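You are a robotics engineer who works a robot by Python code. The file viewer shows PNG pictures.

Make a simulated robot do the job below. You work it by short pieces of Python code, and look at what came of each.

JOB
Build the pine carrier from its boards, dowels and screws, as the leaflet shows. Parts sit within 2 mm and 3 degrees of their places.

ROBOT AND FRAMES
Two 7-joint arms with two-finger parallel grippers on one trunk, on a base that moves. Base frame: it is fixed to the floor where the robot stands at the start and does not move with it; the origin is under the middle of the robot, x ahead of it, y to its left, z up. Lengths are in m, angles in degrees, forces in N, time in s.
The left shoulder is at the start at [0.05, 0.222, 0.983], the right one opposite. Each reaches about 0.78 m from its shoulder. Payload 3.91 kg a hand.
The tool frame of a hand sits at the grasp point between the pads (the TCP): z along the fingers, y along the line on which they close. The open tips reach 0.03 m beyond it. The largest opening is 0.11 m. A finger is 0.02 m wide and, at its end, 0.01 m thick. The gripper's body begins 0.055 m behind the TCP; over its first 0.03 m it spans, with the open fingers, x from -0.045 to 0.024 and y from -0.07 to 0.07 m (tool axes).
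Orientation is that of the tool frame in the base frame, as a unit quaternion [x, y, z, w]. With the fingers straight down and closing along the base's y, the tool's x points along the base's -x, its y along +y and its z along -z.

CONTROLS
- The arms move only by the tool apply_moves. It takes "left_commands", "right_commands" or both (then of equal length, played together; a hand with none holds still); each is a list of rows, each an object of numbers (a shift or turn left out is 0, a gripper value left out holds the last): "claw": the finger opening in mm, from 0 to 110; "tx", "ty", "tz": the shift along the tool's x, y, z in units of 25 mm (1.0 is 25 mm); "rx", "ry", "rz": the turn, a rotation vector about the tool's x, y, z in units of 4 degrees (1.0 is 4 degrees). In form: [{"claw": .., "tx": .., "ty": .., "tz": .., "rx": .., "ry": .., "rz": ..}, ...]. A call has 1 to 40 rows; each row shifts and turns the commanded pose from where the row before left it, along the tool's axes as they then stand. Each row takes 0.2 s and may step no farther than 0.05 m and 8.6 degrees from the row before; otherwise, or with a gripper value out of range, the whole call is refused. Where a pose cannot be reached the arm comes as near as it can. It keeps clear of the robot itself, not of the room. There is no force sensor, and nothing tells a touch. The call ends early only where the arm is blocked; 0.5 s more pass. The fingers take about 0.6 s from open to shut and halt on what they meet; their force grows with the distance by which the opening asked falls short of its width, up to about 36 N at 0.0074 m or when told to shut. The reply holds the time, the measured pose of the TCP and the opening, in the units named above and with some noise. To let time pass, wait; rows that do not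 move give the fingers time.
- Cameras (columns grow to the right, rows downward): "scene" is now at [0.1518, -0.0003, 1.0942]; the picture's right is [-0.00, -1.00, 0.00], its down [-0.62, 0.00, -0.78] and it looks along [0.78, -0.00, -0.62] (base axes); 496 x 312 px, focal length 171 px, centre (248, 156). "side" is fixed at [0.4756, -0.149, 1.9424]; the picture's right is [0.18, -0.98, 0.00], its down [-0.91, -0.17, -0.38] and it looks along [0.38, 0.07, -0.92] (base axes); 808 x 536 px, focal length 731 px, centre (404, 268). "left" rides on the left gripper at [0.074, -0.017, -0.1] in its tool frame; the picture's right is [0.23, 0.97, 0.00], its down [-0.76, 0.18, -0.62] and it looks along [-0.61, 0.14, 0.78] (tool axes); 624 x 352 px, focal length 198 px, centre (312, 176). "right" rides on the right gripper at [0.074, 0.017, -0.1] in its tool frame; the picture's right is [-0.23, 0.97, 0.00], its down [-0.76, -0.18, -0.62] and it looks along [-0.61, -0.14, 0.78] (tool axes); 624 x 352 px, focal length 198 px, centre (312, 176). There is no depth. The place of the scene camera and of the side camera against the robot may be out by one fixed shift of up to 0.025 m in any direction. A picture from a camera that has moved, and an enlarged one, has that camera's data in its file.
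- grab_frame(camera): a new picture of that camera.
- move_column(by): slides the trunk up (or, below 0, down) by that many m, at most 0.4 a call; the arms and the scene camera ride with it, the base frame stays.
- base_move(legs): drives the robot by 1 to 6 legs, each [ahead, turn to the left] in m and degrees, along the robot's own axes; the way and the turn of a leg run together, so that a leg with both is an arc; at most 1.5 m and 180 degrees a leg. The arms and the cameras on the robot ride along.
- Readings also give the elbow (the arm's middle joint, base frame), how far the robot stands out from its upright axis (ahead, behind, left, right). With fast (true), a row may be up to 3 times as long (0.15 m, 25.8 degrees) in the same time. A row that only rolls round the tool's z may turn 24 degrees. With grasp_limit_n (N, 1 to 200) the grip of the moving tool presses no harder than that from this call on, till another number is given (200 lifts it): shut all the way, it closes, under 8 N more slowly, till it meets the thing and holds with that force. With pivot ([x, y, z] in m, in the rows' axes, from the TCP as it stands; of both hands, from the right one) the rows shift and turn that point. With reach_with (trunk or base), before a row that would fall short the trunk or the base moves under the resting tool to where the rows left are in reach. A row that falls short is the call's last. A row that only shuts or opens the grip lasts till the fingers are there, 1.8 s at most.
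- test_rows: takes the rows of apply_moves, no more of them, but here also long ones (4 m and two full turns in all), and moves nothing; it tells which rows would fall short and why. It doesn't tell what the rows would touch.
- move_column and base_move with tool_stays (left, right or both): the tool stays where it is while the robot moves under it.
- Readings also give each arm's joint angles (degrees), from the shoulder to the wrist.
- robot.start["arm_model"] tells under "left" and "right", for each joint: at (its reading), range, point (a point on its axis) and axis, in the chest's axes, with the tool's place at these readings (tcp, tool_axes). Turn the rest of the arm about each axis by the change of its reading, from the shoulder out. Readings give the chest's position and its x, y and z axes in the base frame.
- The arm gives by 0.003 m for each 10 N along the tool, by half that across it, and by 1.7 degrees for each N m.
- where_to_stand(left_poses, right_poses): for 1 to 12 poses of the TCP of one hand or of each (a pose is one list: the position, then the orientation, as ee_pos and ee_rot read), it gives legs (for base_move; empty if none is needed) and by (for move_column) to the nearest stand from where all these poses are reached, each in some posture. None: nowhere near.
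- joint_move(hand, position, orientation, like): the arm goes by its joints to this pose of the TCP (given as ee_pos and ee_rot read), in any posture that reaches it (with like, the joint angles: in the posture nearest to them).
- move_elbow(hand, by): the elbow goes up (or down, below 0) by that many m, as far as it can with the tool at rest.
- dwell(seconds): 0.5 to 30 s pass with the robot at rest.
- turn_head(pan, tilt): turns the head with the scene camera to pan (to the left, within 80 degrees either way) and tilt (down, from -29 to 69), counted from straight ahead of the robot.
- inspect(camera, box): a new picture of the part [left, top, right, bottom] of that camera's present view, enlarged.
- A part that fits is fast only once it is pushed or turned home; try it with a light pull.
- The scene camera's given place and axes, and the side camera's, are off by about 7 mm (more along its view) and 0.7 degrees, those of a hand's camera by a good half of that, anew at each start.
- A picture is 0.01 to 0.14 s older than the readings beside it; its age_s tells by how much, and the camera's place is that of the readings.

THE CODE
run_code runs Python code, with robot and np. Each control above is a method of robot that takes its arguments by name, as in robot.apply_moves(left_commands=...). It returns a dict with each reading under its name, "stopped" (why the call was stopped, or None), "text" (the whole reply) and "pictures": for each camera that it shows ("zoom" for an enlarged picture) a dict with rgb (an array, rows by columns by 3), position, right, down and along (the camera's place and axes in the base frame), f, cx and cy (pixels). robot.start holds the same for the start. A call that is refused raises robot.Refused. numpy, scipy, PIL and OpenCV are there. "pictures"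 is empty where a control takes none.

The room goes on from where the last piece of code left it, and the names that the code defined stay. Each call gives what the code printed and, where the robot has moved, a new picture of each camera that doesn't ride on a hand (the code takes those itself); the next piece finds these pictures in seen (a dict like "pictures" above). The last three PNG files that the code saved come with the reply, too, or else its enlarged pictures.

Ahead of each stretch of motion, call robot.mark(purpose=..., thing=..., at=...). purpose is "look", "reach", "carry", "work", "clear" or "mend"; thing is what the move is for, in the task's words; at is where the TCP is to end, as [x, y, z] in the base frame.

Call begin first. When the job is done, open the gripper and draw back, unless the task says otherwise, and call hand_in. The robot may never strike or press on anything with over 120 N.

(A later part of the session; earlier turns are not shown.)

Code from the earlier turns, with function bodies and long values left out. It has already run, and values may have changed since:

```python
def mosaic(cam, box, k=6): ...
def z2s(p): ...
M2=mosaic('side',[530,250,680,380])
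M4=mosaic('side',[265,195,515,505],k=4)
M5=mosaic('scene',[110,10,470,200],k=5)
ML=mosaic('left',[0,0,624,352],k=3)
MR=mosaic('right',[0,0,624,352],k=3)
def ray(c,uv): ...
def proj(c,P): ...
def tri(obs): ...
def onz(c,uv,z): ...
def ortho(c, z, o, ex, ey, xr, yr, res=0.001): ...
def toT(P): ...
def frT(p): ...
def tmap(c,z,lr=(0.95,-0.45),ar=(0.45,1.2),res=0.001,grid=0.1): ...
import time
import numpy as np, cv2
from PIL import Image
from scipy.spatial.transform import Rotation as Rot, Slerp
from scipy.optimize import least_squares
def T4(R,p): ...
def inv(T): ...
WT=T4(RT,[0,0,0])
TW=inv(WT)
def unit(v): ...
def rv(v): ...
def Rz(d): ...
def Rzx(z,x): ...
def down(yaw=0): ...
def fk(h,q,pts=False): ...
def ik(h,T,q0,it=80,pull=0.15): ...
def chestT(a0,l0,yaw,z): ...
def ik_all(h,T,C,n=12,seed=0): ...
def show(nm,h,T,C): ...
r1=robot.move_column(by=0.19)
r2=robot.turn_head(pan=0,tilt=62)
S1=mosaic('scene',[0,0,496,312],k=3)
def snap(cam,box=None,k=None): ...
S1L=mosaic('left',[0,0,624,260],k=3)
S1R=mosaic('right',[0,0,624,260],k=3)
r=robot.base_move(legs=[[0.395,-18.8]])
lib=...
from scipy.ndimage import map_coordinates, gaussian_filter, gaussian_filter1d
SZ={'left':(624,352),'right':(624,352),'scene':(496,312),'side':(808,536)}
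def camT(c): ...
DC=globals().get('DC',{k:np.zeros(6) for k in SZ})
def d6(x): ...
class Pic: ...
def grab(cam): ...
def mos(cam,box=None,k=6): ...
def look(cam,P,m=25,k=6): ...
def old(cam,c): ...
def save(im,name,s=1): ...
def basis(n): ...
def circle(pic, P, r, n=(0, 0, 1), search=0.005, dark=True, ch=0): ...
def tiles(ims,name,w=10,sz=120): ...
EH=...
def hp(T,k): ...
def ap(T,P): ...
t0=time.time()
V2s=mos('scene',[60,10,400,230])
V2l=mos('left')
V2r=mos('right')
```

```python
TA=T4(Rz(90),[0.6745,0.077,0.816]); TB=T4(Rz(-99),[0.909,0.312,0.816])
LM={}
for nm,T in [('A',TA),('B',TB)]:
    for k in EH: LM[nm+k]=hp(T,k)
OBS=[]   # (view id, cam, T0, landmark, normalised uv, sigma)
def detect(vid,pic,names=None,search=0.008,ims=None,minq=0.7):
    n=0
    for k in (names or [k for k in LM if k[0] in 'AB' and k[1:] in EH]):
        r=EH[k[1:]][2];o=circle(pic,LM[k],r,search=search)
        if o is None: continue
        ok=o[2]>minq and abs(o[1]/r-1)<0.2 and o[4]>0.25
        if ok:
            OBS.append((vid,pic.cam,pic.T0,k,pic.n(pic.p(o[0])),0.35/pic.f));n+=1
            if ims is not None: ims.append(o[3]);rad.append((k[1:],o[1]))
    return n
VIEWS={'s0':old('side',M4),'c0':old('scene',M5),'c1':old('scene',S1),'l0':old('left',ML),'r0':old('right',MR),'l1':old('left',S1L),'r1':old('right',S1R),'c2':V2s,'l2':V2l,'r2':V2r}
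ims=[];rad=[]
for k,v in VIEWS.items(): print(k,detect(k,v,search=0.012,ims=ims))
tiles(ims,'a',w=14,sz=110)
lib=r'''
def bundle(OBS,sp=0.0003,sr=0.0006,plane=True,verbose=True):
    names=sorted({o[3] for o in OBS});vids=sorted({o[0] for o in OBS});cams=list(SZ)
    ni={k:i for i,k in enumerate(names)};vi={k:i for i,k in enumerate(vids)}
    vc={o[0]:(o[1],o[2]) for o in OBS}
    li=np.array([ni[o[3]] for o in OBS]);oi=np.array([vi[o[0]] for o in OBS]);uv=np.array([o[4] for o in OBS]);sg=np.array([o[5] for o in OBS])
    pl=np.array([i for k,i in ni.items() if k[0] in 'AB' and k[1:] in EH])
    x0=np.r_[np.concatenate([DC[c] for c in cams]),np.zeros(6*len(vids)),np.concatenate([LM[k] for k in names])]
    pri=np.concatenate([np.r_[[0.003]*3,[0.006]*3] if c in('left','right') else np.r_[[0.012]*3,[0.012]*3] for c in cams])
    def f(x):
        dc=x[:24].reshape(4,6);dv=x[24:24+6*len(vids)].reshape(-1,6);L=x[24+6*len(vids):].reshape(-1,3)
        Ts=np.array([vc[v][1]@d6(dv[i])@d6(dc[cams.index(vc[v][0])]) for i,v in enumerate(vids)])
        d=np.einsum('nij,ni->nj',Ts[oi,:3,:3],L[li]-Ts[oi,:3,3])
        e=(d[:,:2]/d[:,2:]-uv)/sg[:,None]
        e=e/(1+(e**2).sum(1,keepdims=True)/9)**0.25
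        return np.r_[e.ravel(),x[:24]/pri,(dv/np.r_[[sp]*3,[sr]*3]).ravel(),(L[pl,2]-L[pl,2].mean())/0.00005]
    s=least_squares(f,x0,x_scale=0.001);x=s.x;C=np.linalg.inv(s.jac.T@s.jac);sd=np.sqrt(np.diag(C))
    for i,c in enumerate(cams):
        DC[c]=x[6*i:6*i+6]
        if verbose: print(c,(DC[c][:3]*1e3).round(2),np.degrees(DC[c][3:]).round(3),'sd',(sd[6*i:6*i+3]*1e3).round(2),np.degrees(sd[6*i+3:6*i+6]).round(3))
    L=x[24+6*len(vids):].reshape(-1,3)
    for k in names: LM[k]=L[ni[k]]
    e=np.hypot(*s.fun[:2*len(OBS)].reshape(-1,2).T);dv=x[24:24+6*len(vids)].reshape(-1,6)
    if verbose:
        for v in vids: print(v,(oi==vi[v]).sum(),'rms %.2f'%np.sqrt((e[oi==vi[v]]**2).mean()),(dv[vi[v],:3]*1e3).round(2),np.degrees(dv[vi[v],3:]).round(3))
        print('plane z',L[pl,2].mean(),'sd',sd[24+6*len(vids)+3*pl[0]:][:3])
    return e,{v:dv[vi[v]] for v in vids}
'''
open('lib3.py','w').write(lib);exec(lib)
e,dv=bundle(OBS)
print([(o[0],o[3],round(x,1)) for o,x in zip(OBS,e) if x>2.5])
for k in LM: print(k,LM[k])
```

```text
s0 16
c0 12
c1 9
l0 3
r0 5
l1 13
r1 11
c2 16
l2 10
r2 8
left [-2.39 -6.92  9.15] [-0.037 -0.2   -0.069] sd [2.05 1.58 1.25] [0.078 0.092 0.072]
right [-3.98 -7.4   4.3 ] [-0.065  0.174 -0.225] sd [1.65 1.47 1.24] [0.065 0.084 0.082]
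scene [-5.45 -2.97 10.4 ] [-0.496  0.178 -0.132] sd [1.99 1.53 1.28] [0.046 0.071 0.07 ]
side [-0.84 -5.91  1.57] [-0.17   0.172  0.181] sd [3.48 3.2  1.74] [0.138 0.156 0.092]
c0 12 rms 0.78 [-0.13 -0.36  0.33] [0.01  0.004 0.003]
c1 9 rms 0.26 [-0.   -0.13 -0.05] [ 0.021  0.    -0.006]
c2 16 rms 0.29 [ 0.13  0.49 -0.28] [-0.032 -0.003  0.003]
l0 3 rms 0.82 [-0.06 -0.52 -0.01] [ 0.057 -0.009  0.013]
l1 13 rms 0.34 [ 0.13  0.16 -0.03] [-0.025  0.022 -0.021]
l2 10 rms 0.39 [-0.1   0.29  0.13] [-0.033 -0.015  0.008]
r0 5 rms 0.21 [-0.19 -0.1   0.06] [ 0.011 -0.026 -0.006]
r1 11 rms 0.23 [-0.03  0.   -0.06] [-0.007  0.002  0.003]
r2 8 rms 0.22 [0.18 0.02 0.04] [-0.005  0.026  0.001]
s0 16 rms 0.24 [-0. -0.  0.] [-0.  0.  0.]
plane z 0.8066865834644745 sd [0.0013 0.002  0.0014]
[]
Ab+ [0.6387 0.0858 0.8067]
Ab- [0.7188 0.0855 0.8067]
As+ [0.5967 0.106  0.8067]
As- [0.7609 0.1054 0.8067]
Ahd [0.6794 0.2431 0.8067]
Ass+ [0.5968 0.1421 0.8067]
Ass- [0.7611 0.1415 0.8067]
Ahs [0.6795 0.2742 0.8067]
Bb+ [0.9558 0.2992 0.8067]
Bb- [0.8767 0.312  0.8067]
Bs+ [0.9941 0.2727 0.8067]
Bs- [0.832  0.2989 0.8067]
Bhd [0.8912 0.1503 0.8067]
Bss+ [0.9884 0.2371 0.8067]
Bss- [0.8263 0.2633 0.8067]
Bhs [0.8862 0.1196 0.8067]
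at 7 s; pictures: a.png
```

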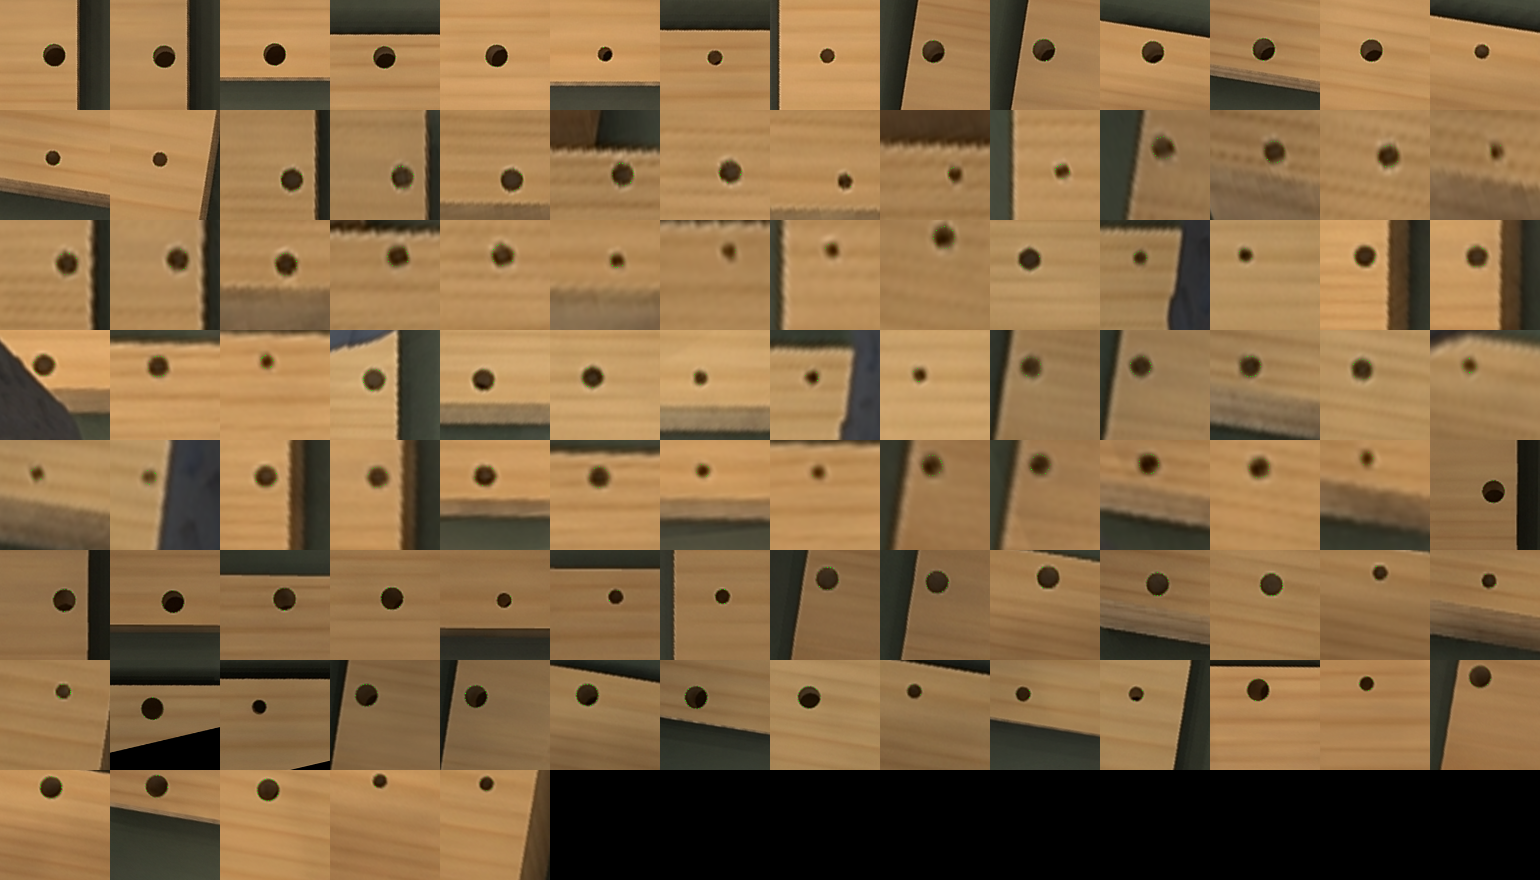

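```python
lib=r'''
SH=globals().get('SH',np.zeros(3))
def camtrue(cam,T0,dc=None,sh=None):
    T=T0@d6(DC[cam] if dc is None else dc)
    if cam in('scene','side'): T=T.copy();T[:3,3]+=SH if sh is None else sh
    return T
Pic.T=property(lambda s: s.fix if s.fix is not None else camtrue(s.cam,s.T0))
def bundle(OBS,sp=0.0003,sr=0.0006,verbose=True,extra=None):
    global SH
    names=sorted({o[3] for o in OBS});vids=sorted({o[0] for o in OBS});cams=list(SZ)
    ni={k:i for i,k in enumerate(names)};vi={k:i for i,k in enumerate(vids)}
    vc={o[0]:(o[1],o[2]) for o in OBS};nv=len(vids)
    li=np.array([ni[o[3]] for o in OBS]);oi=np.array([vi[o[0]] for o in OBS]);uv=np.array([o[4] for o in OBS]);sg=np.array([o[5] for o in OBS])
    pl=np.array([i for k,i in ni.items() if k[0] in 'ABC' and k[1:] in EH])
    x0=np.r_[np.concatenate([DC[c] for c in cams]),SH,np.zeros(6*nv),np.concatenate([LM[k] for k in names])]
    pri=np.r_[np.concatenate([np.r_[[0.003]*3,[0.006]*3] if c in('left','right') else np.r_[[0.006]*3,[0.012]*3] for c in cams]),[0.015]*3]
    def f(x):
        dc=x[:24].reshape(4,6);dv=x[27:27+6*nv].reshape(-1,6);L=x[27+6*nv:].reshape(-1,3)
        Ts=np.array([camtrue(vc[v][0],vc[v][1]@d6(dv[i]),dc[cams.index(vc[v][0])],x[24:27]) for i,v in enumerate(vids)])
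        d=np.einsum('nij,ni->nj',Ts[oi,:3,:3],L[li]-Ts[oi,:3,3])
        e=(d[:,:2]/d[:,2:]-uv)/sg[:,None]
        e=e/(1+(e**2).sum(1,keepdims=True)/9)**0.25
        return np.r_[e.ravel(),x[:27]/pri,(dv/np.r_[[sp]*3,[sr]*3]).ravel(),(L[pl,2]-L[pl,2].mean())/0.00005,extra(dc,{k:L[i] for k,i in ni.items()}) if extra else []]
    s=least_squares(f,x0,x_scale=0.001,max_nfev=15);x=s.x;C=np.linalg.inv(s.jac.T@s.jac);sd=np.sqrt(np.diag(C))
    for i,c in enumerate(cams):
        DC[c]=x[6*i:6*i+6]
        if verbose: print(c,(DC[c][:3]*1e3).round(2),np.degrees(DC[c][3:]).round(3),'sd',(sd[6*i:6*i+3]*1e3).round(2),np.degrees(sd[6*i+3:6*i+6]).round(3))
    SH=x[24:27];L=x[27+6*nv:].reshape(-1,3)
    for k in names: LM[k]=L[ni[k]]
    e=np.hypot(*s.fun[:2*len(OBS)].reshape(-1,2).T);dv=x[27:27+6*nv].reshape(-1,6)
    if verbose:
        print('shift',SH)
        for v in vids: print(v,(oi==vi[v]).sum(),'rms %.2f'%np.sqrt((e[oi==vi[v]]**2).mean()),(dv[vi[v],:3]*1e3).round(2),np.degrees(dv[vi[v],3:]).round(3))
        print('plane z',L[pl,2].mean(),'sd',sd[27+6*nv+3*pl[0]:][:3])
    return e,{v:dv[vi[v]] for v in vids}
'''
open('lib3.py','w').write(lib);exec(lib)
e,dv=bundle(OBS)
def eeT(r,h): return TW@T4(Rot.from_quat(r[h+'_ee_rot']).as_matrix(),r[h+'_ee_pos'])
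for h,vs in [('left',[(robot.start,'l0'),(r2,'l1'),(r,'l2')]),('right',[(robot.start,'r0'),(r2,'r1'),(r,'r2')])]:
    for rr_,v in vs: print(h,(inv(eeT(rr_,h))@VIEWS[v].T0)[:3].ravel())
print(r['left_ee_rot'],r['left_ee_pos'],r['left_joint angles'])
save(V2r.rgb[600:1400,1100:2900],'a')
```

```text
left [-1.04 -1.29  1.45] [-0.043 -0.202 -0.077] sd [2.01 1.94 1.99] [0.078 0.092 0.075]
right [-2.55 -2.19 -3.73] [-0.07   0.174 -0.222] sd [1.66 1.82 1.93] [0.065 0.085 0.084]
scene [ 1.55 -1.24 11.75] [-0.464  0.197 -0.131] sd [2.67 1.88 1.57] [0.045 0.071 0.071]
side [ 2.73 -1.06  2.67] [-0.133  0.301  0.142] sd [3.37 3.01 2.21] [0.129 0.149 0.091]
shift [-0.001   0.0085  0.0112]
c0 12 rms 0.29 [-0.07 -0.05  0.07] [-0.001  0.     0.   ]
c1 9 rms 0.25 [-0.03  0.04  0.  ] [-0.005 -0.004 -0.004]
c2 16 rms 0.16 [ 0.11  0.   -0.05] [0.005 0.004 0.004]
l0 3 rms 0.70 [-0.1  -0.36 -0.01] [ 0.039 -0.012  0.006]
l1 13 rms 0.31 [0.12 0.26 0.08] [-0.037  0.022 -0.02 ]
l2 10 rms 0.26 [-0.04  0.09 -0.06] [-0.003 -0.012  0.013]
r0 5 rms 0.15 [-0.15  0.04  0.05] [-0.006 -0.02   0.001]
r1 11 rms 0.14 [ 0.01  0.08 -0.01] [-0.015  0.001  0.008]
r2 8 rms 0.20 [ 0.11 -0.14 -0.08] [ 0.02   0.021 -0.011]
s0 16 rms 0.14 [ 0.01 -0.    0.01] [-0.     0.001  0.   ]
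plane z 0.8169275580300671 sd [0.0017 0.002  0.0023]
left [ 0.2269 -0.7611 -0.6076  0.0748  0.9739  0.1759  0.1434 -0.0157 -0.0022 -0.6243  0.7812 -0.1003]
left [ 0.2266 -0.7626 -0.6059  0.0741  0.974   0.1766  0.142  -0.0148 -0.0014 -0.6223  0.7828 -0.1011]
left [ 0.2261 -0.7617 -0.6072  0.0746  0.9741  0.1782  0.1391 -0.0171  0.0023 -0.6229  0.7823 -0.0983]
right [-0.2287 -0.7613 -0.6067  0.0732  0.9735 -0.1793 -0.142   0.0181 -0.0007 -0.6231  0.7822 -0.1006]
right [-0.229  -0.7614 -0.6064  0.0755  0.9734 -0.1788 -0.1431  0.0174  0.0005 -0.6231  0.7822 -0.0996]
right [-0.227  -0.7617 -0.6068  0.0743  0.9739 -0.1784 -0.1405  0.0157 -0.0012 -0.6229  0.7823 -0.0997]
[0.163, 0.987, 0.001, 0.0] [0.8476, -0.1385, 1.2538] [118.3, 16.0, -80.8, 66.8, 110.2, -115.3, 57.6]
at 7 s; pictures: a.png
```

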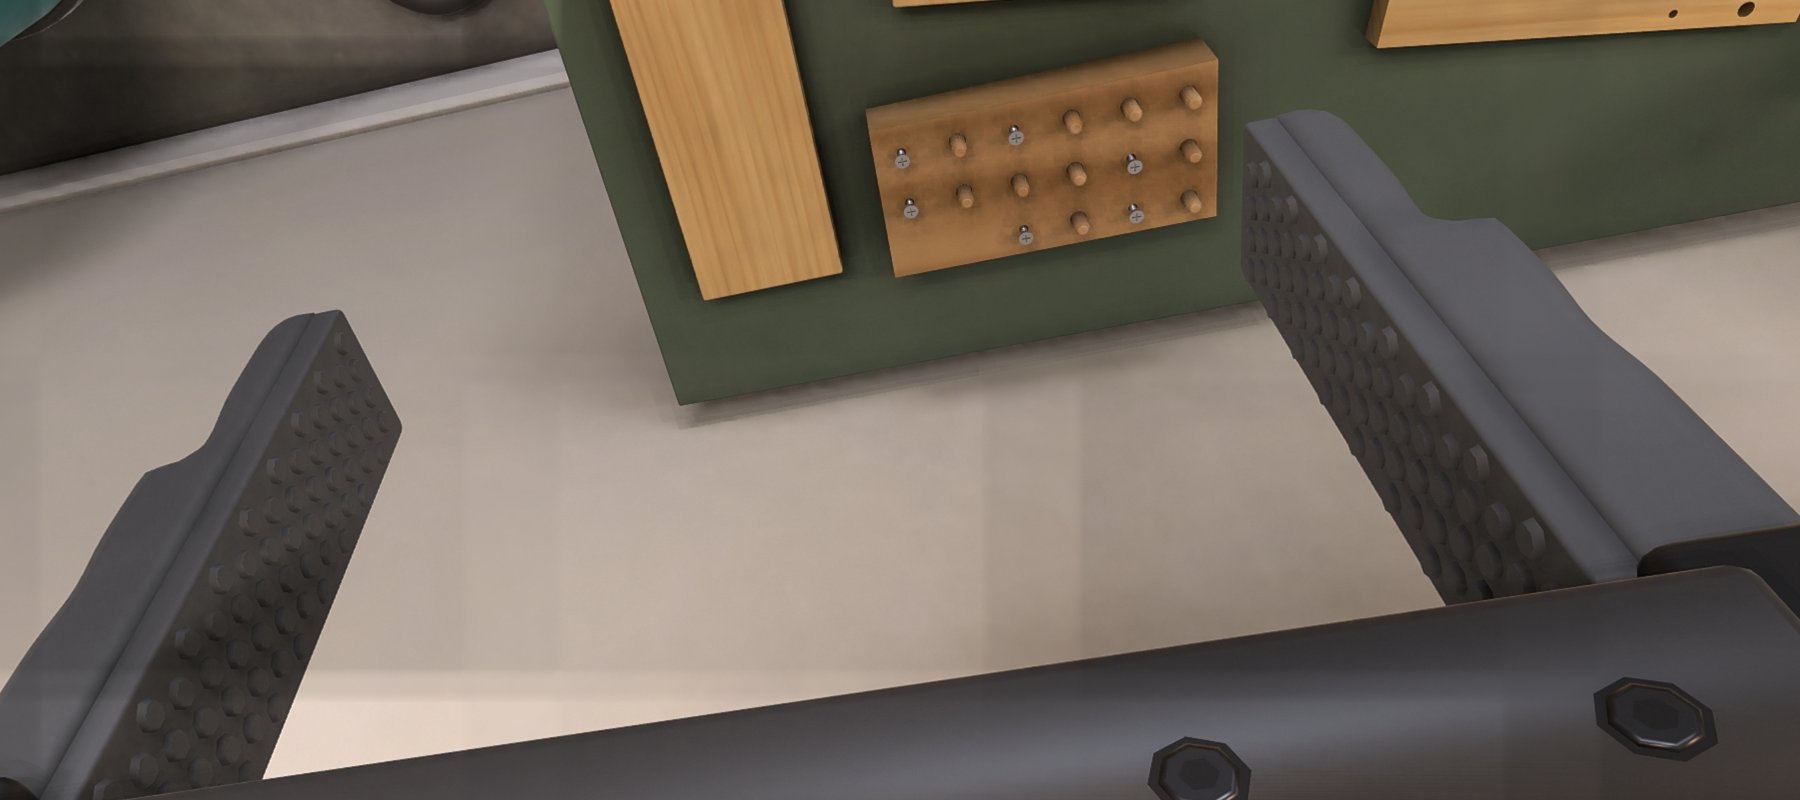

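```python
def mount(h,x=0.0743,y=0.0172,z=-0.1):
    s=1 if h=='left' else -1
    al=unit([-0.6069,s*0.1414,0.7821]);ri=unit([s*0.2269,0.9739,0]);ri=unit(ri-al*(al@ri))
    return T4(np.stack([ri,np.cross(al,ri),al],1),[x,-s*y,z])
MT={h:mount(h) for h in ['left','right']}
def intool(pic):
    import copy;p=copy.copy(pic);p.fix=MT[pic.cam]@d6(DC[pic.cam]);return p
ims=[]
for v in [V2r,V2l]:
    p=intool(v)
    for s in [1,-1]:
        im=p.rect([0,s*0.0551,0.0],[1,0,0],[0,0,1],0.02,0.04,0.0001).copy()
        for x in [-0.01,0,0.01]: cv2.line(im,(int(200+x*1e4),0),(int(200+x*1e4),800),(0,255,0),1)
        cv2.line(im,(0,100),(400,100),(0,255,0),1);ims.append(im)
save(np.hstack(ims),'a')
c2=lambda u,v:(u/0.9,v/0.9)
def tri2(obs):
    A=np.zeros((3,3));b=np.zeros(3)
    for c,uv in obs:
        d=c.ray(uv);Pm=np.eye(3)-np.outer(d,d);A+=Pm;b+=Pm@c.T[:3,3]
    X=np.linalg.solve(A,b)
    return X,np.array([np.linalg.norm(np.cross(X-c.T[:3,3],c.ray(uv))) for c,uv in obs])
VB=old('side',M2)
print('screw',tri2([(VB,(680,584)),(V2s,c2(1383,440)),(V2r,(1100+902,600+161)),(V2l,(490/.45,228/.45))]))
print('corner',tri2([(VB,(699,671)),(V2s,c2(1406,468)),(V2r,(1100+866,600+111)),(V2l,(474/.45,204/.45))]))
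print('dowel',tri2([(VB,(160,316)),(V2s,c2(1139,433)),(V2r,(1100+1194,600+101))]))
```

```text
screw (array([ 0.9679, -0.1573,  0.8397]), array([0.0004, 0.0007, 0.0007, 0.0015]))
corner (array([ 0.948 , -0.1707,  0.8337]), array([0.003 , 0.0026, 0.0082, 0.0031]))
dowel (array([ 0.968 , -0.0068,  0.8442]), array([0.0002, 0.0012, 0.0013]))
at 7 s; pictures: a.png
```

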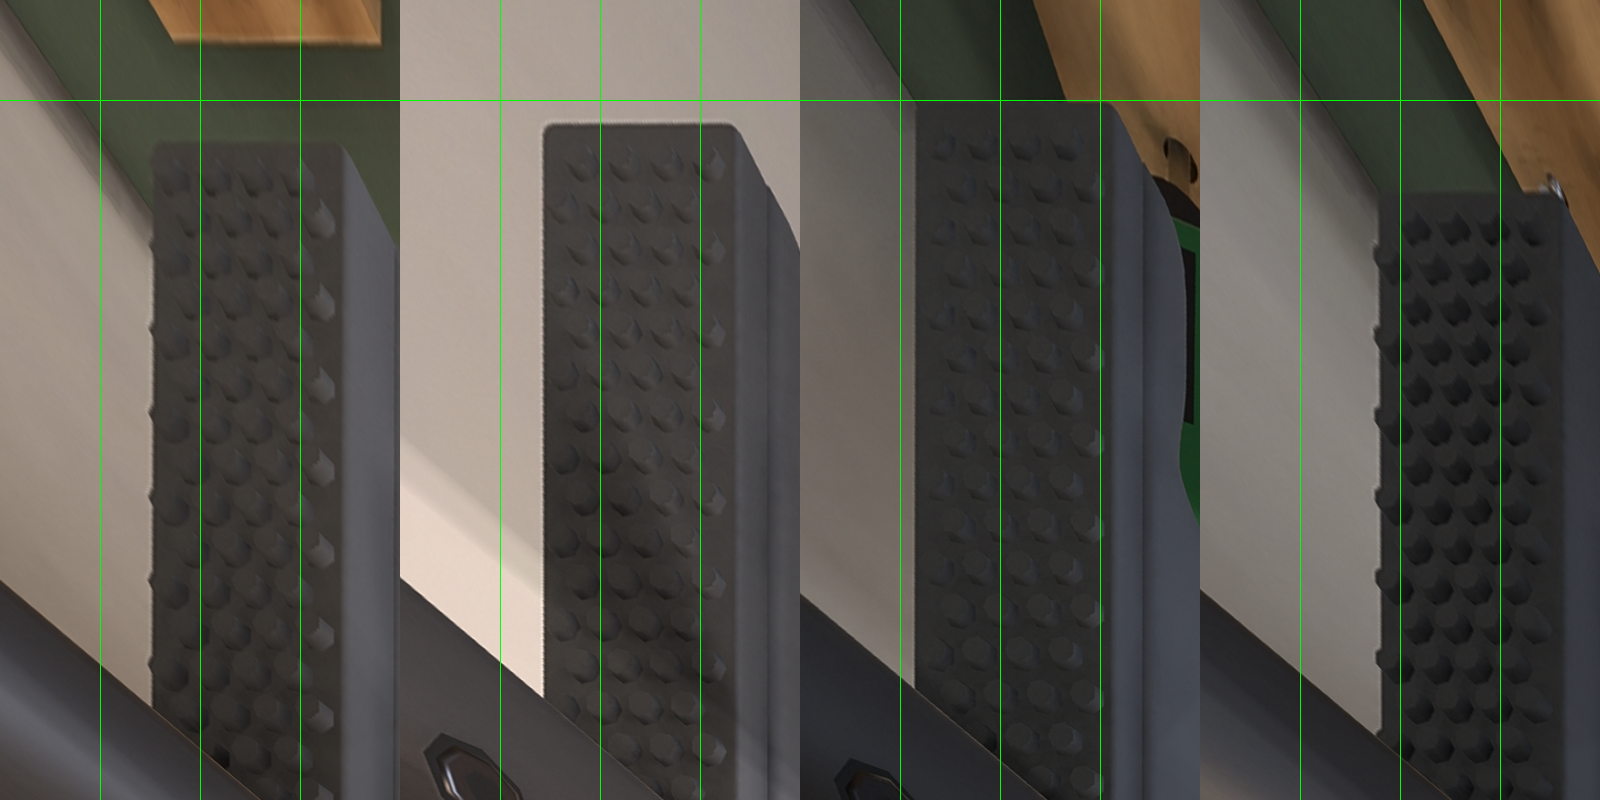

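```python
FO=[]
for v,s,xl,xr,zt_ in [(V2r,1,-4.7,14.5,25.7),(V2r,-1,-5.7,13.7,27.6),(V2l,1,-8.4,11.4,29.8),(V2l,-1,-2,16.2,20.9)]:
    p=intool(v)
    for sx,x in [(-1,xl),(1,xr)]: FO.append((v.cam,sx,s,0.0551,p.n(p.p([x*1e-3,s*0.0551,zt_*1e-3]))))
FP=[0.0008,0.0100,0.030]
def fres(dc,FP):
    out=[]
    for cam,sx,s,g,uv in FO:
        T=MT[cam]@d6(dc[list(SZ).index(cam)]);d=(np.array([sx*FP[1],s*(g+FP[0]),FP[2]])-T[:3,3])@T[:3,:3]
        out+=list((d[:2]/d[2]-uv)/0.002)
    return np.array(out)
def extra(dc,L):
    # finger model solved out linearly
    f0=fres(dc,FP);J=np.stack([(fres(dc,np.array(FP)+1e-4*np.eye(3)[i])-f0)/1e-4 for i in range(3)],1);Pm=np.diag(1/np.array([0.0005,0.0004,0.0003]))
    A=np.r_[J,Pm];b=np.r_[f0,0,0,0];x=np.linalg.lstsq(A,-b,rcond=None)[0];extra.x=np.array(FP)+x;extra.r=A@x+b
    return A@x+b
e,dv=bundle(OBS,sp=0.0001,sr=0.0002,extra=extra);print(extra.x,extra.r.round(1))
C=chestT(0.388,0.064,0,1.173)
Lx=np.array([0,1.,0]);Ax=np.array([1.,0,0]);Zx=np.array([0,0,1.])
show('dowel',"right",T4(down(0),[0.968,-0.007,0.866]),C)
show('side up',"right",T4(Rzx(Lx,Zx),[0.63,-0.03,0.96]),C)
show('side dn',"right",T4(Rzx(Lx,-Zx),[0.63,-0.03,0.96]),C)
show('side mid',"right",T4(Rzx(Lx,Ax),[0.68,-0.03,1.0]),C)
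show('side mid-',"right",T4(Rzx(Lx,-Ax),[0.68,-0.03,1.0]),C)
C2=chestT(0.08,0.064,0,1.1)
show('pinch cam left',"right",T4(Rzx(Ax,Lx),[0.53,-0.02,0.81]),C2)
show('pinch cam right',"right",T4(Rzx(Ax,-Lx),[0.53,-0.02,0.81]),C2)
show('place bottom',"right",T4(down(90),[0.68,0.085,1.1]),chestT(0.2,0.064,0,1.2))
show('place bottom',"right",T4(down(0),[0.68,0.085,1.1]),chestT(0.2,0.064,0,1.2))
show('place bottom',"right",T4(down(-90),[0.6,0.085,1.1]),chestT(0.2,0.064,0,1.2))
```

```text
left [-0.23  0.15  1.41] [-0.144 -0.162 -0.047] sd [0.22 0.3  0.99] [0.05  0.054 0.032]
right [-2.21  0.05 -3.82] [-0.004  0.248 -0.179] sd [0.2  0.29 1.01] [0.034 0.038 0.036]
scene [-0.07 -2.2  11.27] [-0.475  0.166 -0.113] sd [1.59 1.38 0.97] [0.039 0.048 0.035]
side [ 2.36 -2.89  1.1 ] [-0.12   0.256  0.162] sd [2.93 2.79 1.33] [0.116 0.128 0.054]
shift [-0.0004  0.0081  0.0115]
c0 12 rms 0.49 [-0.03  0.01  0.03] [-0.004 -0.002  0.   ]
c1 9 rms 0.31 [-0.01  0.   -0.  ] [-0.    -0.002 -0.001]
c2 16 rms 0.25 [ 0.04 -0.02 -0.02] [0.004 0.004 0.001]
l0 3 rms 2.30 [-0.03 -0.16  0.  ] [ 0.017 -0.003  0.006]
l1 13 rms 0.62 [0.03 0.11 0.03] [-0.016  0.007 -0.008]
l2 10 rms 0.61 [-0.03  0.04 -0.04] [-0.002 -0.005  0.004]
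r0 5 rms 0.49 [-0.06 -0.03  0.02] [ 0.003 -0.008 -0.001]
r1 11 rms 0.45 [-0.02  0.08  0.01] [-0.015 -0.003  0.005]
r2 8 rms 0.79 [ 0.09 -0.08 -0.04] [ 0.013  0.012 -0.004]
s0 16 rms 0.25 [ 0. -0.  0.] [-0.  0.  0.]
plane z 0.8173516864472248 sd [0.0006 0.0004 0.001 ]
[0.0019 0.01   0.03  ] [-0.3 -0.3 -0.3 -0.   0.1  0.5  0.2  0.6  0.2 -1.   0.3 -1.   0.2  1.2  0.1  0.8  2.2 -0.   0.1]
dowel
    [  79.    4.  -95.   40.  -92.   78. -143.] 27 [ 0.731 -0.16   1.116]
    [ 69.   2. -64.  40.  57. -89.  33.] 25 [ 0.719 -0.152  1.072]
    [ 58. -10. -19.  40.  11. -98.  20.] 13 [ 0.696 -0.101  1.035]
side up
    [-23.  29.  -1. 128. 113. -72. 101.] 16 [ 0.355 -0.301  0.925]
    [-23.  34.  -4. 128. -64.  67. -81.] 16 [ 0.362 -0.324  0.937]
    [   1.   69.  -44.  128.  -24.   40. -115.] 16 [ 0.455 -0.43   1.052]
side dn
    [-23.  27.   0. 128. 112. -74. -78.] 16 [ 0.354 -0.292  0.92 ]
    [-21.  44. -10. 128. -56.  58.  93.] 16 [ 0.379 -0.363  0.964]
    [ 47.  74. -95. 128.   2.  37.  40.] 16 [ 0.509 -0.439  1.103]
side mid
    [ -8.  38.  -8. 126. -61.  63.  18.] 18 [ 0.425 -0.34   0.937]
    [ 62.  73. -98. 126.   4.  37. -39.] 18 [ 0.531 -0.437  1.12 ]
    [  -9.   17.    4.  126.  107.  -83. -154.] 18 [ 0.415 -0.249  0.89 ]
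side mid-
    [ -9.  27.  -1. 125. 112. -74.  23.] 19 [ 0.416 -0.292  0.907]
    [  67.   72. -105.  126.    7.   38.  138.] 18 [ 0.536 -0.436  1.127]
    [  -9.   20.    2.  125.  -72.   80. -155.] 17 [ 0.415 -0.263  0.895]
pinch cam left
    [ -2.  15. -43. 106. 104.  46.  -6.] 38 [ 0.135 -0.223  0.809]
    [  48.   29. -105.  106.  -47.  -90. -161.] 11 [ 0.327 -0.288  0.917]
    [ -20.  -22.  -10.  106. -141.   -3. -153.] 1 [ 0.053 -0.043  0.836]
pinch cam right
    [  1.  18. -47. 106. -74. -49.  -4.] 38 [ 0.148 -0.236  0.812]
    [ 26.  30. -78. 106. -60. -74.   7.] 38 [ 0.25  -0.29   0.861]
    [-12.   1. -28. 106.  94.  27. 169.] 3 [ 0.084 -0.153  0.805]
place bottom
    [ 113.    4. -108.   70.  -62.   84.  151.] 21 [ 0.526 -0.158  1.312]
    [102.   6. -90.  70. 101. -95. -25.] 20 [ 0.542 -0.167  1.262]
place bottom
    [ 108.    5.  -99.   70.  -71.   89. -116.] 26 [ 0.535 -0.165  1.287]
    [104.   5. -93.  70. 104. -93.  65.] 22 [ 0.54  -0.167  1.271]
place bottom
    [ 115.   10. -103.   92.  -65.   82.  -13.] 33 [ 0.52  -0.19   1.322]
    [ 117.   10. -104.   92.  116.  -81.  167.] 5 [ 0.518 -0.189  1.328]
at 7 s; pictures: none, as the robot has not moved
```

```python
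lib=r'''
ST=globals().get('ST',{});CMD=globals().get('CMD',{});EEL=globals().get('EEL',[])
HS=['left','right']
def tcp(h): return grab(h).T0@inv(MT[h])
def after(r,quiet=False):
    ST.update({k:v for k,v in r.items() if k not in('pictures','text')})
    for h in HS:
        p=grab(h);ST[h]=p.T0@inv(MT[h]);EEL.append((h,inv(eeT(r,h))@p.T0))
    ST['C']=TW@T4(np.array(r['chest axes']).T,r['chest position'])
    if r.get('stopped'): print('STOPPED',r['stopped'],'|',r['text'][:600])
    return r
def rdiff(A,B): return np.degrees(Rot.from_matrix(A[:3,:3]@B[:3,:3].T).as_rotvec())
def status(hs=HS):
    for h in hs:
        T=ST[h];s='%s p=%s z=%s x=%s w=%.1f q=%s'%(h,T[:3,3].round(4),T[:3,2].round(3),T[:3,0].round(3),ST[h+'_gripper_width']*1e3,np.round(ST[h+'_joint angles']).astype(int))
        if h in CMD: s+=' | meas-cmd mm %s deg %s'%(((T[:3,3]-CMD[h][:3,3])*1e3).round(2),rdiff(T,CMD[h]).round(2))
        print(s,'elb',toT(np.array(ST[h+'_elbow'])).round(3))
    print('t',ST['clock'],'chest',ST['C'][:3,3].round(3),'yaw %.1f'%np.degrees(np.arctan2(ST['C'][1,0],ST['C'][0,0])))
def sh(T,d): T=T.copy();T[:3,3]+=d;return T
def up(T,z): return sh(T,[0,0,z])
def plan(T0,wps,v=0.04,w=7.5,b=2.0,total=None):
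    Ts=[T0];ts=[0.]
    for x in wps:
        T,vv=(x if isinstance(x,tuple) else (x,v))
        n=max(np.linalg.norm(T[:3,3]-Ts[-1][:3,3])/vv,np.linalg.norm(rdiff(T,Ts[-1]))/w,0.05);Ts.append(T);ts.append(ts[-1]+n)
    ts=np.array(ts);N=int(np.ceil(ts[-1]+b-1e-6))
    if total is not None: N=max(N,total)
    ts*=(N-b)/ts[-1];P=np.array([T[:3,3] for T in Ts]);sl=Slerp(ts,Rot.from_matrix([T[:3,:3] for T in Ts]));out=[]
    for i in range(1,N+1):
        tt=np.clip(np.linspace(i-b,i,21),0,ts[-1]);p=np.array([np.interp(tt,ts,P[:,k]).mean() for k in range(3)])
        out.append(T4(sl(tt).mean().as_matrix(),p))
    out[-1]=Ts[-1].copy();return out
def torows(T0,Ts):
    rows=[]
    for T in Ts:
        D=inv(T0)@T;t=D[:3,3]/0.025;r=np.degrees(Rot.from_matrix(D[:3,:3]).as_rotvec())/4
        rows.append(dict(zip(['tx','ty','tz','rx','ry','rz'],map(float,np.r_[t,r]))));T0=T
    return rows
def mark(p,thing,T): robot.mark(purpose=p,thing=thing,at=[float(x) for x in frT(T[:3,3] if np.ndim(T)==2 else np.array(T))])
def play(seq,claw=None,test=False,start=None,**kw):
    # seq: hand -> list of poses; claw: hand -> mm or {row: mm}
    n=max(len(s) for s in seq.values());R={}
    for h,s in seq.items():
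        s=list(s)+[s[-1]]*(n-len(s));R[h]=torows((start or CMD)[h],s);c=(claw or {}).get(h)
        if c is not None:
            for i,x in (c.items() if isinstance(c,dict) else [(0,c)]): R[h][i]['claw']=float(x)
    if test:
        r=robot.test_rows(**{h+'_commands':R[h][:40] for h in R});print(n,'rows:',r['text'][:900]);return r
    for i in range(0,n,40):
        r=after(robot.apply_moves(**{h+'_commands':R[h][i:i+40] for h in R},**kw))
        for h in seq: CMD[h]=seq[h][min(i+39,len(seq[h])-1)].copy()
        if r.get('stopped'): raise RuntimeError('stopped')
    return r
def go(left=None,right=None,claw=None,test=False,v=0.04,w=7.5,b=2.0,free=True,sync=False,**kw):
    W={h:(x if isinstance(x,list) else [x]) for h,x in(('left',left),('right',right)) if x is not None}
    st={h:(ST[h] if free else CMD[h]) for h in W}
    seq={h:plan(st[h],W[h],v,w,b) for h in W}
    if sync: n=max(map(len,seq.values()));seq={h:plan(st[h],W[h],v,w,b,n) for h in W}
    return play(seq,claw,test,st,**kw)
def grip(left=None,right=None,**kw):
    return after(robot.apply_moves(**{h+'_commands':[{'claw':float(c)}] for h,c in(('left',left),('right',right)) if c is not None},**kw))
def toB(T): B=WT@T;return [float(x) for x in B[:3,3]],[float(x) for x in Rot.from_matrix(B[:3,:3]).as_quat()]
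def jmove(h,T,like=None):
    p,q=toB(T);r=after(robot.joint_move(hand=h,position=p,orientation=q,**({'like':[float(x) for x in like]} if like is not None else {})));CMD[h]=T.copy();return r
def jpath(h,q1,C=None,q0=None,n=9):
    C=ST['C'] if C is None else C;q0=np.array(ST[h+'_joint angles'] if q0 is None else q0)
    for u in np.linspace(0,1,n):
        F,P,A=fk(h,q0+(np.array(q1)-q0)*u,True);F=C@F;print('  tip',ap(F,[0,0,0.03]).round(3),'z',F[:3,2].round(2),'wrist',ap(C,P[5]).round(3),'elb',ap(C,P[3]).round(3))
def sim(h,Ts,C=None,q0=None,every=3):
    C=ST['C'] if C is None else C;q=np.array(ST[h+'_joint angles'] if q0 is None else q0,float)
    for i,T in enumerate(Ts):
        q,e=ik(h,inv(C)@T,q,it=22)
        if i%every==0 or i==len(Ts)-1 or e>2e-3: print('  ',i,q.round(),'err %.3f'%e,'elb',ap(C,fk(h,q,True)[1][3]).round(2))
    return q
def rebase():
    for h in HS: CMD[h]=ST[h].copy()
'''
open('lib4.py','w').write(lib);exec(lib)
after(r);rebase();status()
TL=T4(Rzx([0,-np.sin(np.radians(50)),-np.cos(np.radians(50))],[0,0,1]),[0.66,0.26,0.93])
show('park','left',TL,ST['C'])
TL2=T4(Rzx([0,-np.sin(np.radians(25)),-np.cos(np.radians(25))],[0,1,0]),[0.66,0.25,0.93])
show('park2','left',TL2,ST['C'])
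sim('left',plan(ST['left'],[sh(ST['left'],[-0.12,0.08,-0.08]),TL]))
TR=T4(down(-45),[0.94,-0.007,0.98])
q,e_=ik('right',inv(ST['C'])@TR,[79,4,-95,45,-92,78,-100]);print(q,e_);jpath('right',q)
```

```text
left p=[0.8467 0.1421 1.2521] z=[-0. -0. -1.] x=[-1. -0.  0.] w=109.9 q=[ 118   16  -81   67  110 -115   58] | meas-cmd mm [0. 0. 0.] deg [0. 0. 0.] elb [0.693 0.35  1.314]
right p=[ 0.7661 -0.1799  1.3299] z=[ 0.    -0.001 -1.   ] x=[-1.     0.001 -0.   ] w=110.2 q=[ -18  147   48   79  -38  109 -148] | meas-cmd mm [0. 0. 0.] deg [0. 0. 0.] elb [ 0.532 -0.305  1.412]
t 7.3 chest [0.388 0.064 1.173] yaw -0.0
park
    [ 63.  89. -92. 131. -57.  42. -76.] 13 [0.461 0.584 1.161]
    [-19.  61.   5. 131. 102. -70. 117.] 13 [0.409 0.547 1.03 ]
    [-20.  64.   4. 131. -76.  67. -64.] 13 [0.413 0.555 1.045]
park2
    [ 20.  71. -33. 140.  83. -75. -33.] 4 [0.492 0.564 1.077]
    [ 70.  79. -87. 140. -93.  60. 148.] 4 [0.512 0.574 1.147]
    [-40. 129.  10. 140. -76.  22. 143.] 4 [0.576 0.514 1.309]
   0 [ 124.   19.  -91.   71.  118. -109.   57.] err 0.000 elb [0.68 0.36 1.33]
   3 [ 127.   37.  -94.  103.  123. -101.   67.] err 0.000 elb [0.64 0.45 1.32]
   6 [120.  50. -93. 118. 123. -96.  81.] err 0.000 elb [0.62 0.5  1.28]
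   9 [107.  61. -89. 124. 121. -88.  94.] err 0.000 elb [0.59 0.54 1.22]
   12 [ 90.  72. -84. 129. 118. -77. 104.] err 0.000 elb [0.55 0.56 1.18]
   15 [ 71.  82. -81. 131. 117. -61. 107.] err 0.000 elb [0.5  0.58 1.16]
   18 [ 52.  89. -79. 131. 122. -44. 104.] err 0.000 elb [0.46 0.58 1.16]
   19 [ 49.  89. -78. 131. 122. -42. 104.] err 0.000 elb [0.46 0.58 1.16]
[ 94.004   13.1017 -98.3879  61.4226 -82.978   85.3245 -87.2947] 2.7755575615628914e-17
  tip [ 0.766 -0.179  1.301] z [ 0.  0. -1.] wrist [ 0.766 -0.179  1.521] elb [ 0.532 -0.309  1.413]
  tip [ 0.757 -0.323  1.296] z [ 0.16  0.16 -0.97] wrist [ 0.722 -0.359  1.51 ] elb [ 0.47 -0.38  1.37]
  tip [ 0.742 -0.426  1.226] z [ 0.26  0.33 -0.91] wrist [ 0.685 -0.498  1.426] elb [ 0.437 -0.43   1.296]
  tip [ 0.753 -0.455  1.116] z [ 0.26  0.5  -0.83] wrist [ 0.695 -0.564  1.298] elb [ 0.443 -0.454  1.21 ]
  tip [ 0.797 -0.405  1.013] z [ 0.17  0.63 -0.75] wrist [ 0.759 -0.545  1.178] elb [ 0.489 -0.449  1.136]
  tip [ 0.851 -0.3    0.947] z [ 0.01  0.68 -0.73] wrist [ 0.849 -0.45   1.108] elb [ 0.562 -0.417  1.094]
  tip [ 0.892 -0.177  0.923] z [-0.14  0.59 -0.8 ] wrist [ 0.924 -0.306  1.098] elb [ 0.641 -0.362  1.093]
  tip [ 0.916 -0.073  0.926] z [-0.18  0.34 -0.92] wrist [ 0.955 -0.149  1.129] elb [ 0.703 -0.289  1.13 ]
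  tip [ 0.94  -0.007  0.95 ] z [ 0. -0. -1.] wrist [ 0.94  -0.007  1.17 ] elb [ 0.732 -0.206  1.191]
at 7 s; pictures: none, as the robot has not moved
```

```python
TL=T4(Rzx([0,-np.sin(np.radians(48)),-np.cos(np.radians(48))],[0,0,1]),[0.69,0.25,0.95])
mark('clear','end board',TL)
go(left=[sh(ST['left'],[-0.12,0.08,-0.08]),TL]);status()
mark('reach','dowel',TR)
jmove('right',TR,like=q);status()
V3r=mos('right',[100,0,560,230]);V3l=mos('left',[100,0,624,230])
save(V3r,'a',0.55);save(V3l,'b',0.5)
```

```text
left p=[0.6896 0.2515 0.9493] z=[-0.002 -0.744 -0.668] x=[-0.    -0.668  0.744] w=109.9 q=[  88   84 -109  129  122  -45  112] | meas-cmd mm [-0.36  1.51 -0.68] deg [-0.07  0.05 -0.07] elb [0.492 0.579 1.163]
right p=[ 0.766  -0.1798  1.33  ] z=[ 0.    -0.001 -1.   ] x=[-1.     0.001 -0.   ] w=110.2 q=[ -18  147   48   79  -38  109 -148] | meas-cmd mm [-0.12  0.05  0.11] deg [-0.   -0.   -0.01] elb [ 0.532 -0.305  1.412]
t 11.5 chest [0.388 0.064 1.174] yaw -0.0
left p=[0.6905 0.2525 0.9494] z=[-0.002 -0.744 -0.669] x=[-0.002 -0.669  0.744] w=109.9 q=[  88   83 -110  128  122  -44  111] | meas-cmd mm [ 0.47  2.5  -0.61] deg [-0.04  0.   -0.17] elb [0.492 0.579 1.168]
right p=[ 0.9414 -0.0072  0.9803] z=[ 0.002 -0.004 -1.   ] x=[-0.709  0.706 -0.004] w=110.2 q=[ 94  13 -98  61 -84  86 -87] | meas-cmd mm [ 1.36 -0.16  0.33] deg [-0.2  -0.14  0.12] elb [ 0.73  -0.204  1.19 ]
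t 17.9 chest [0.389 0.064 1.174] yaw -0.0
at 18 s; pictures: scene, side, a.png, b.png
```

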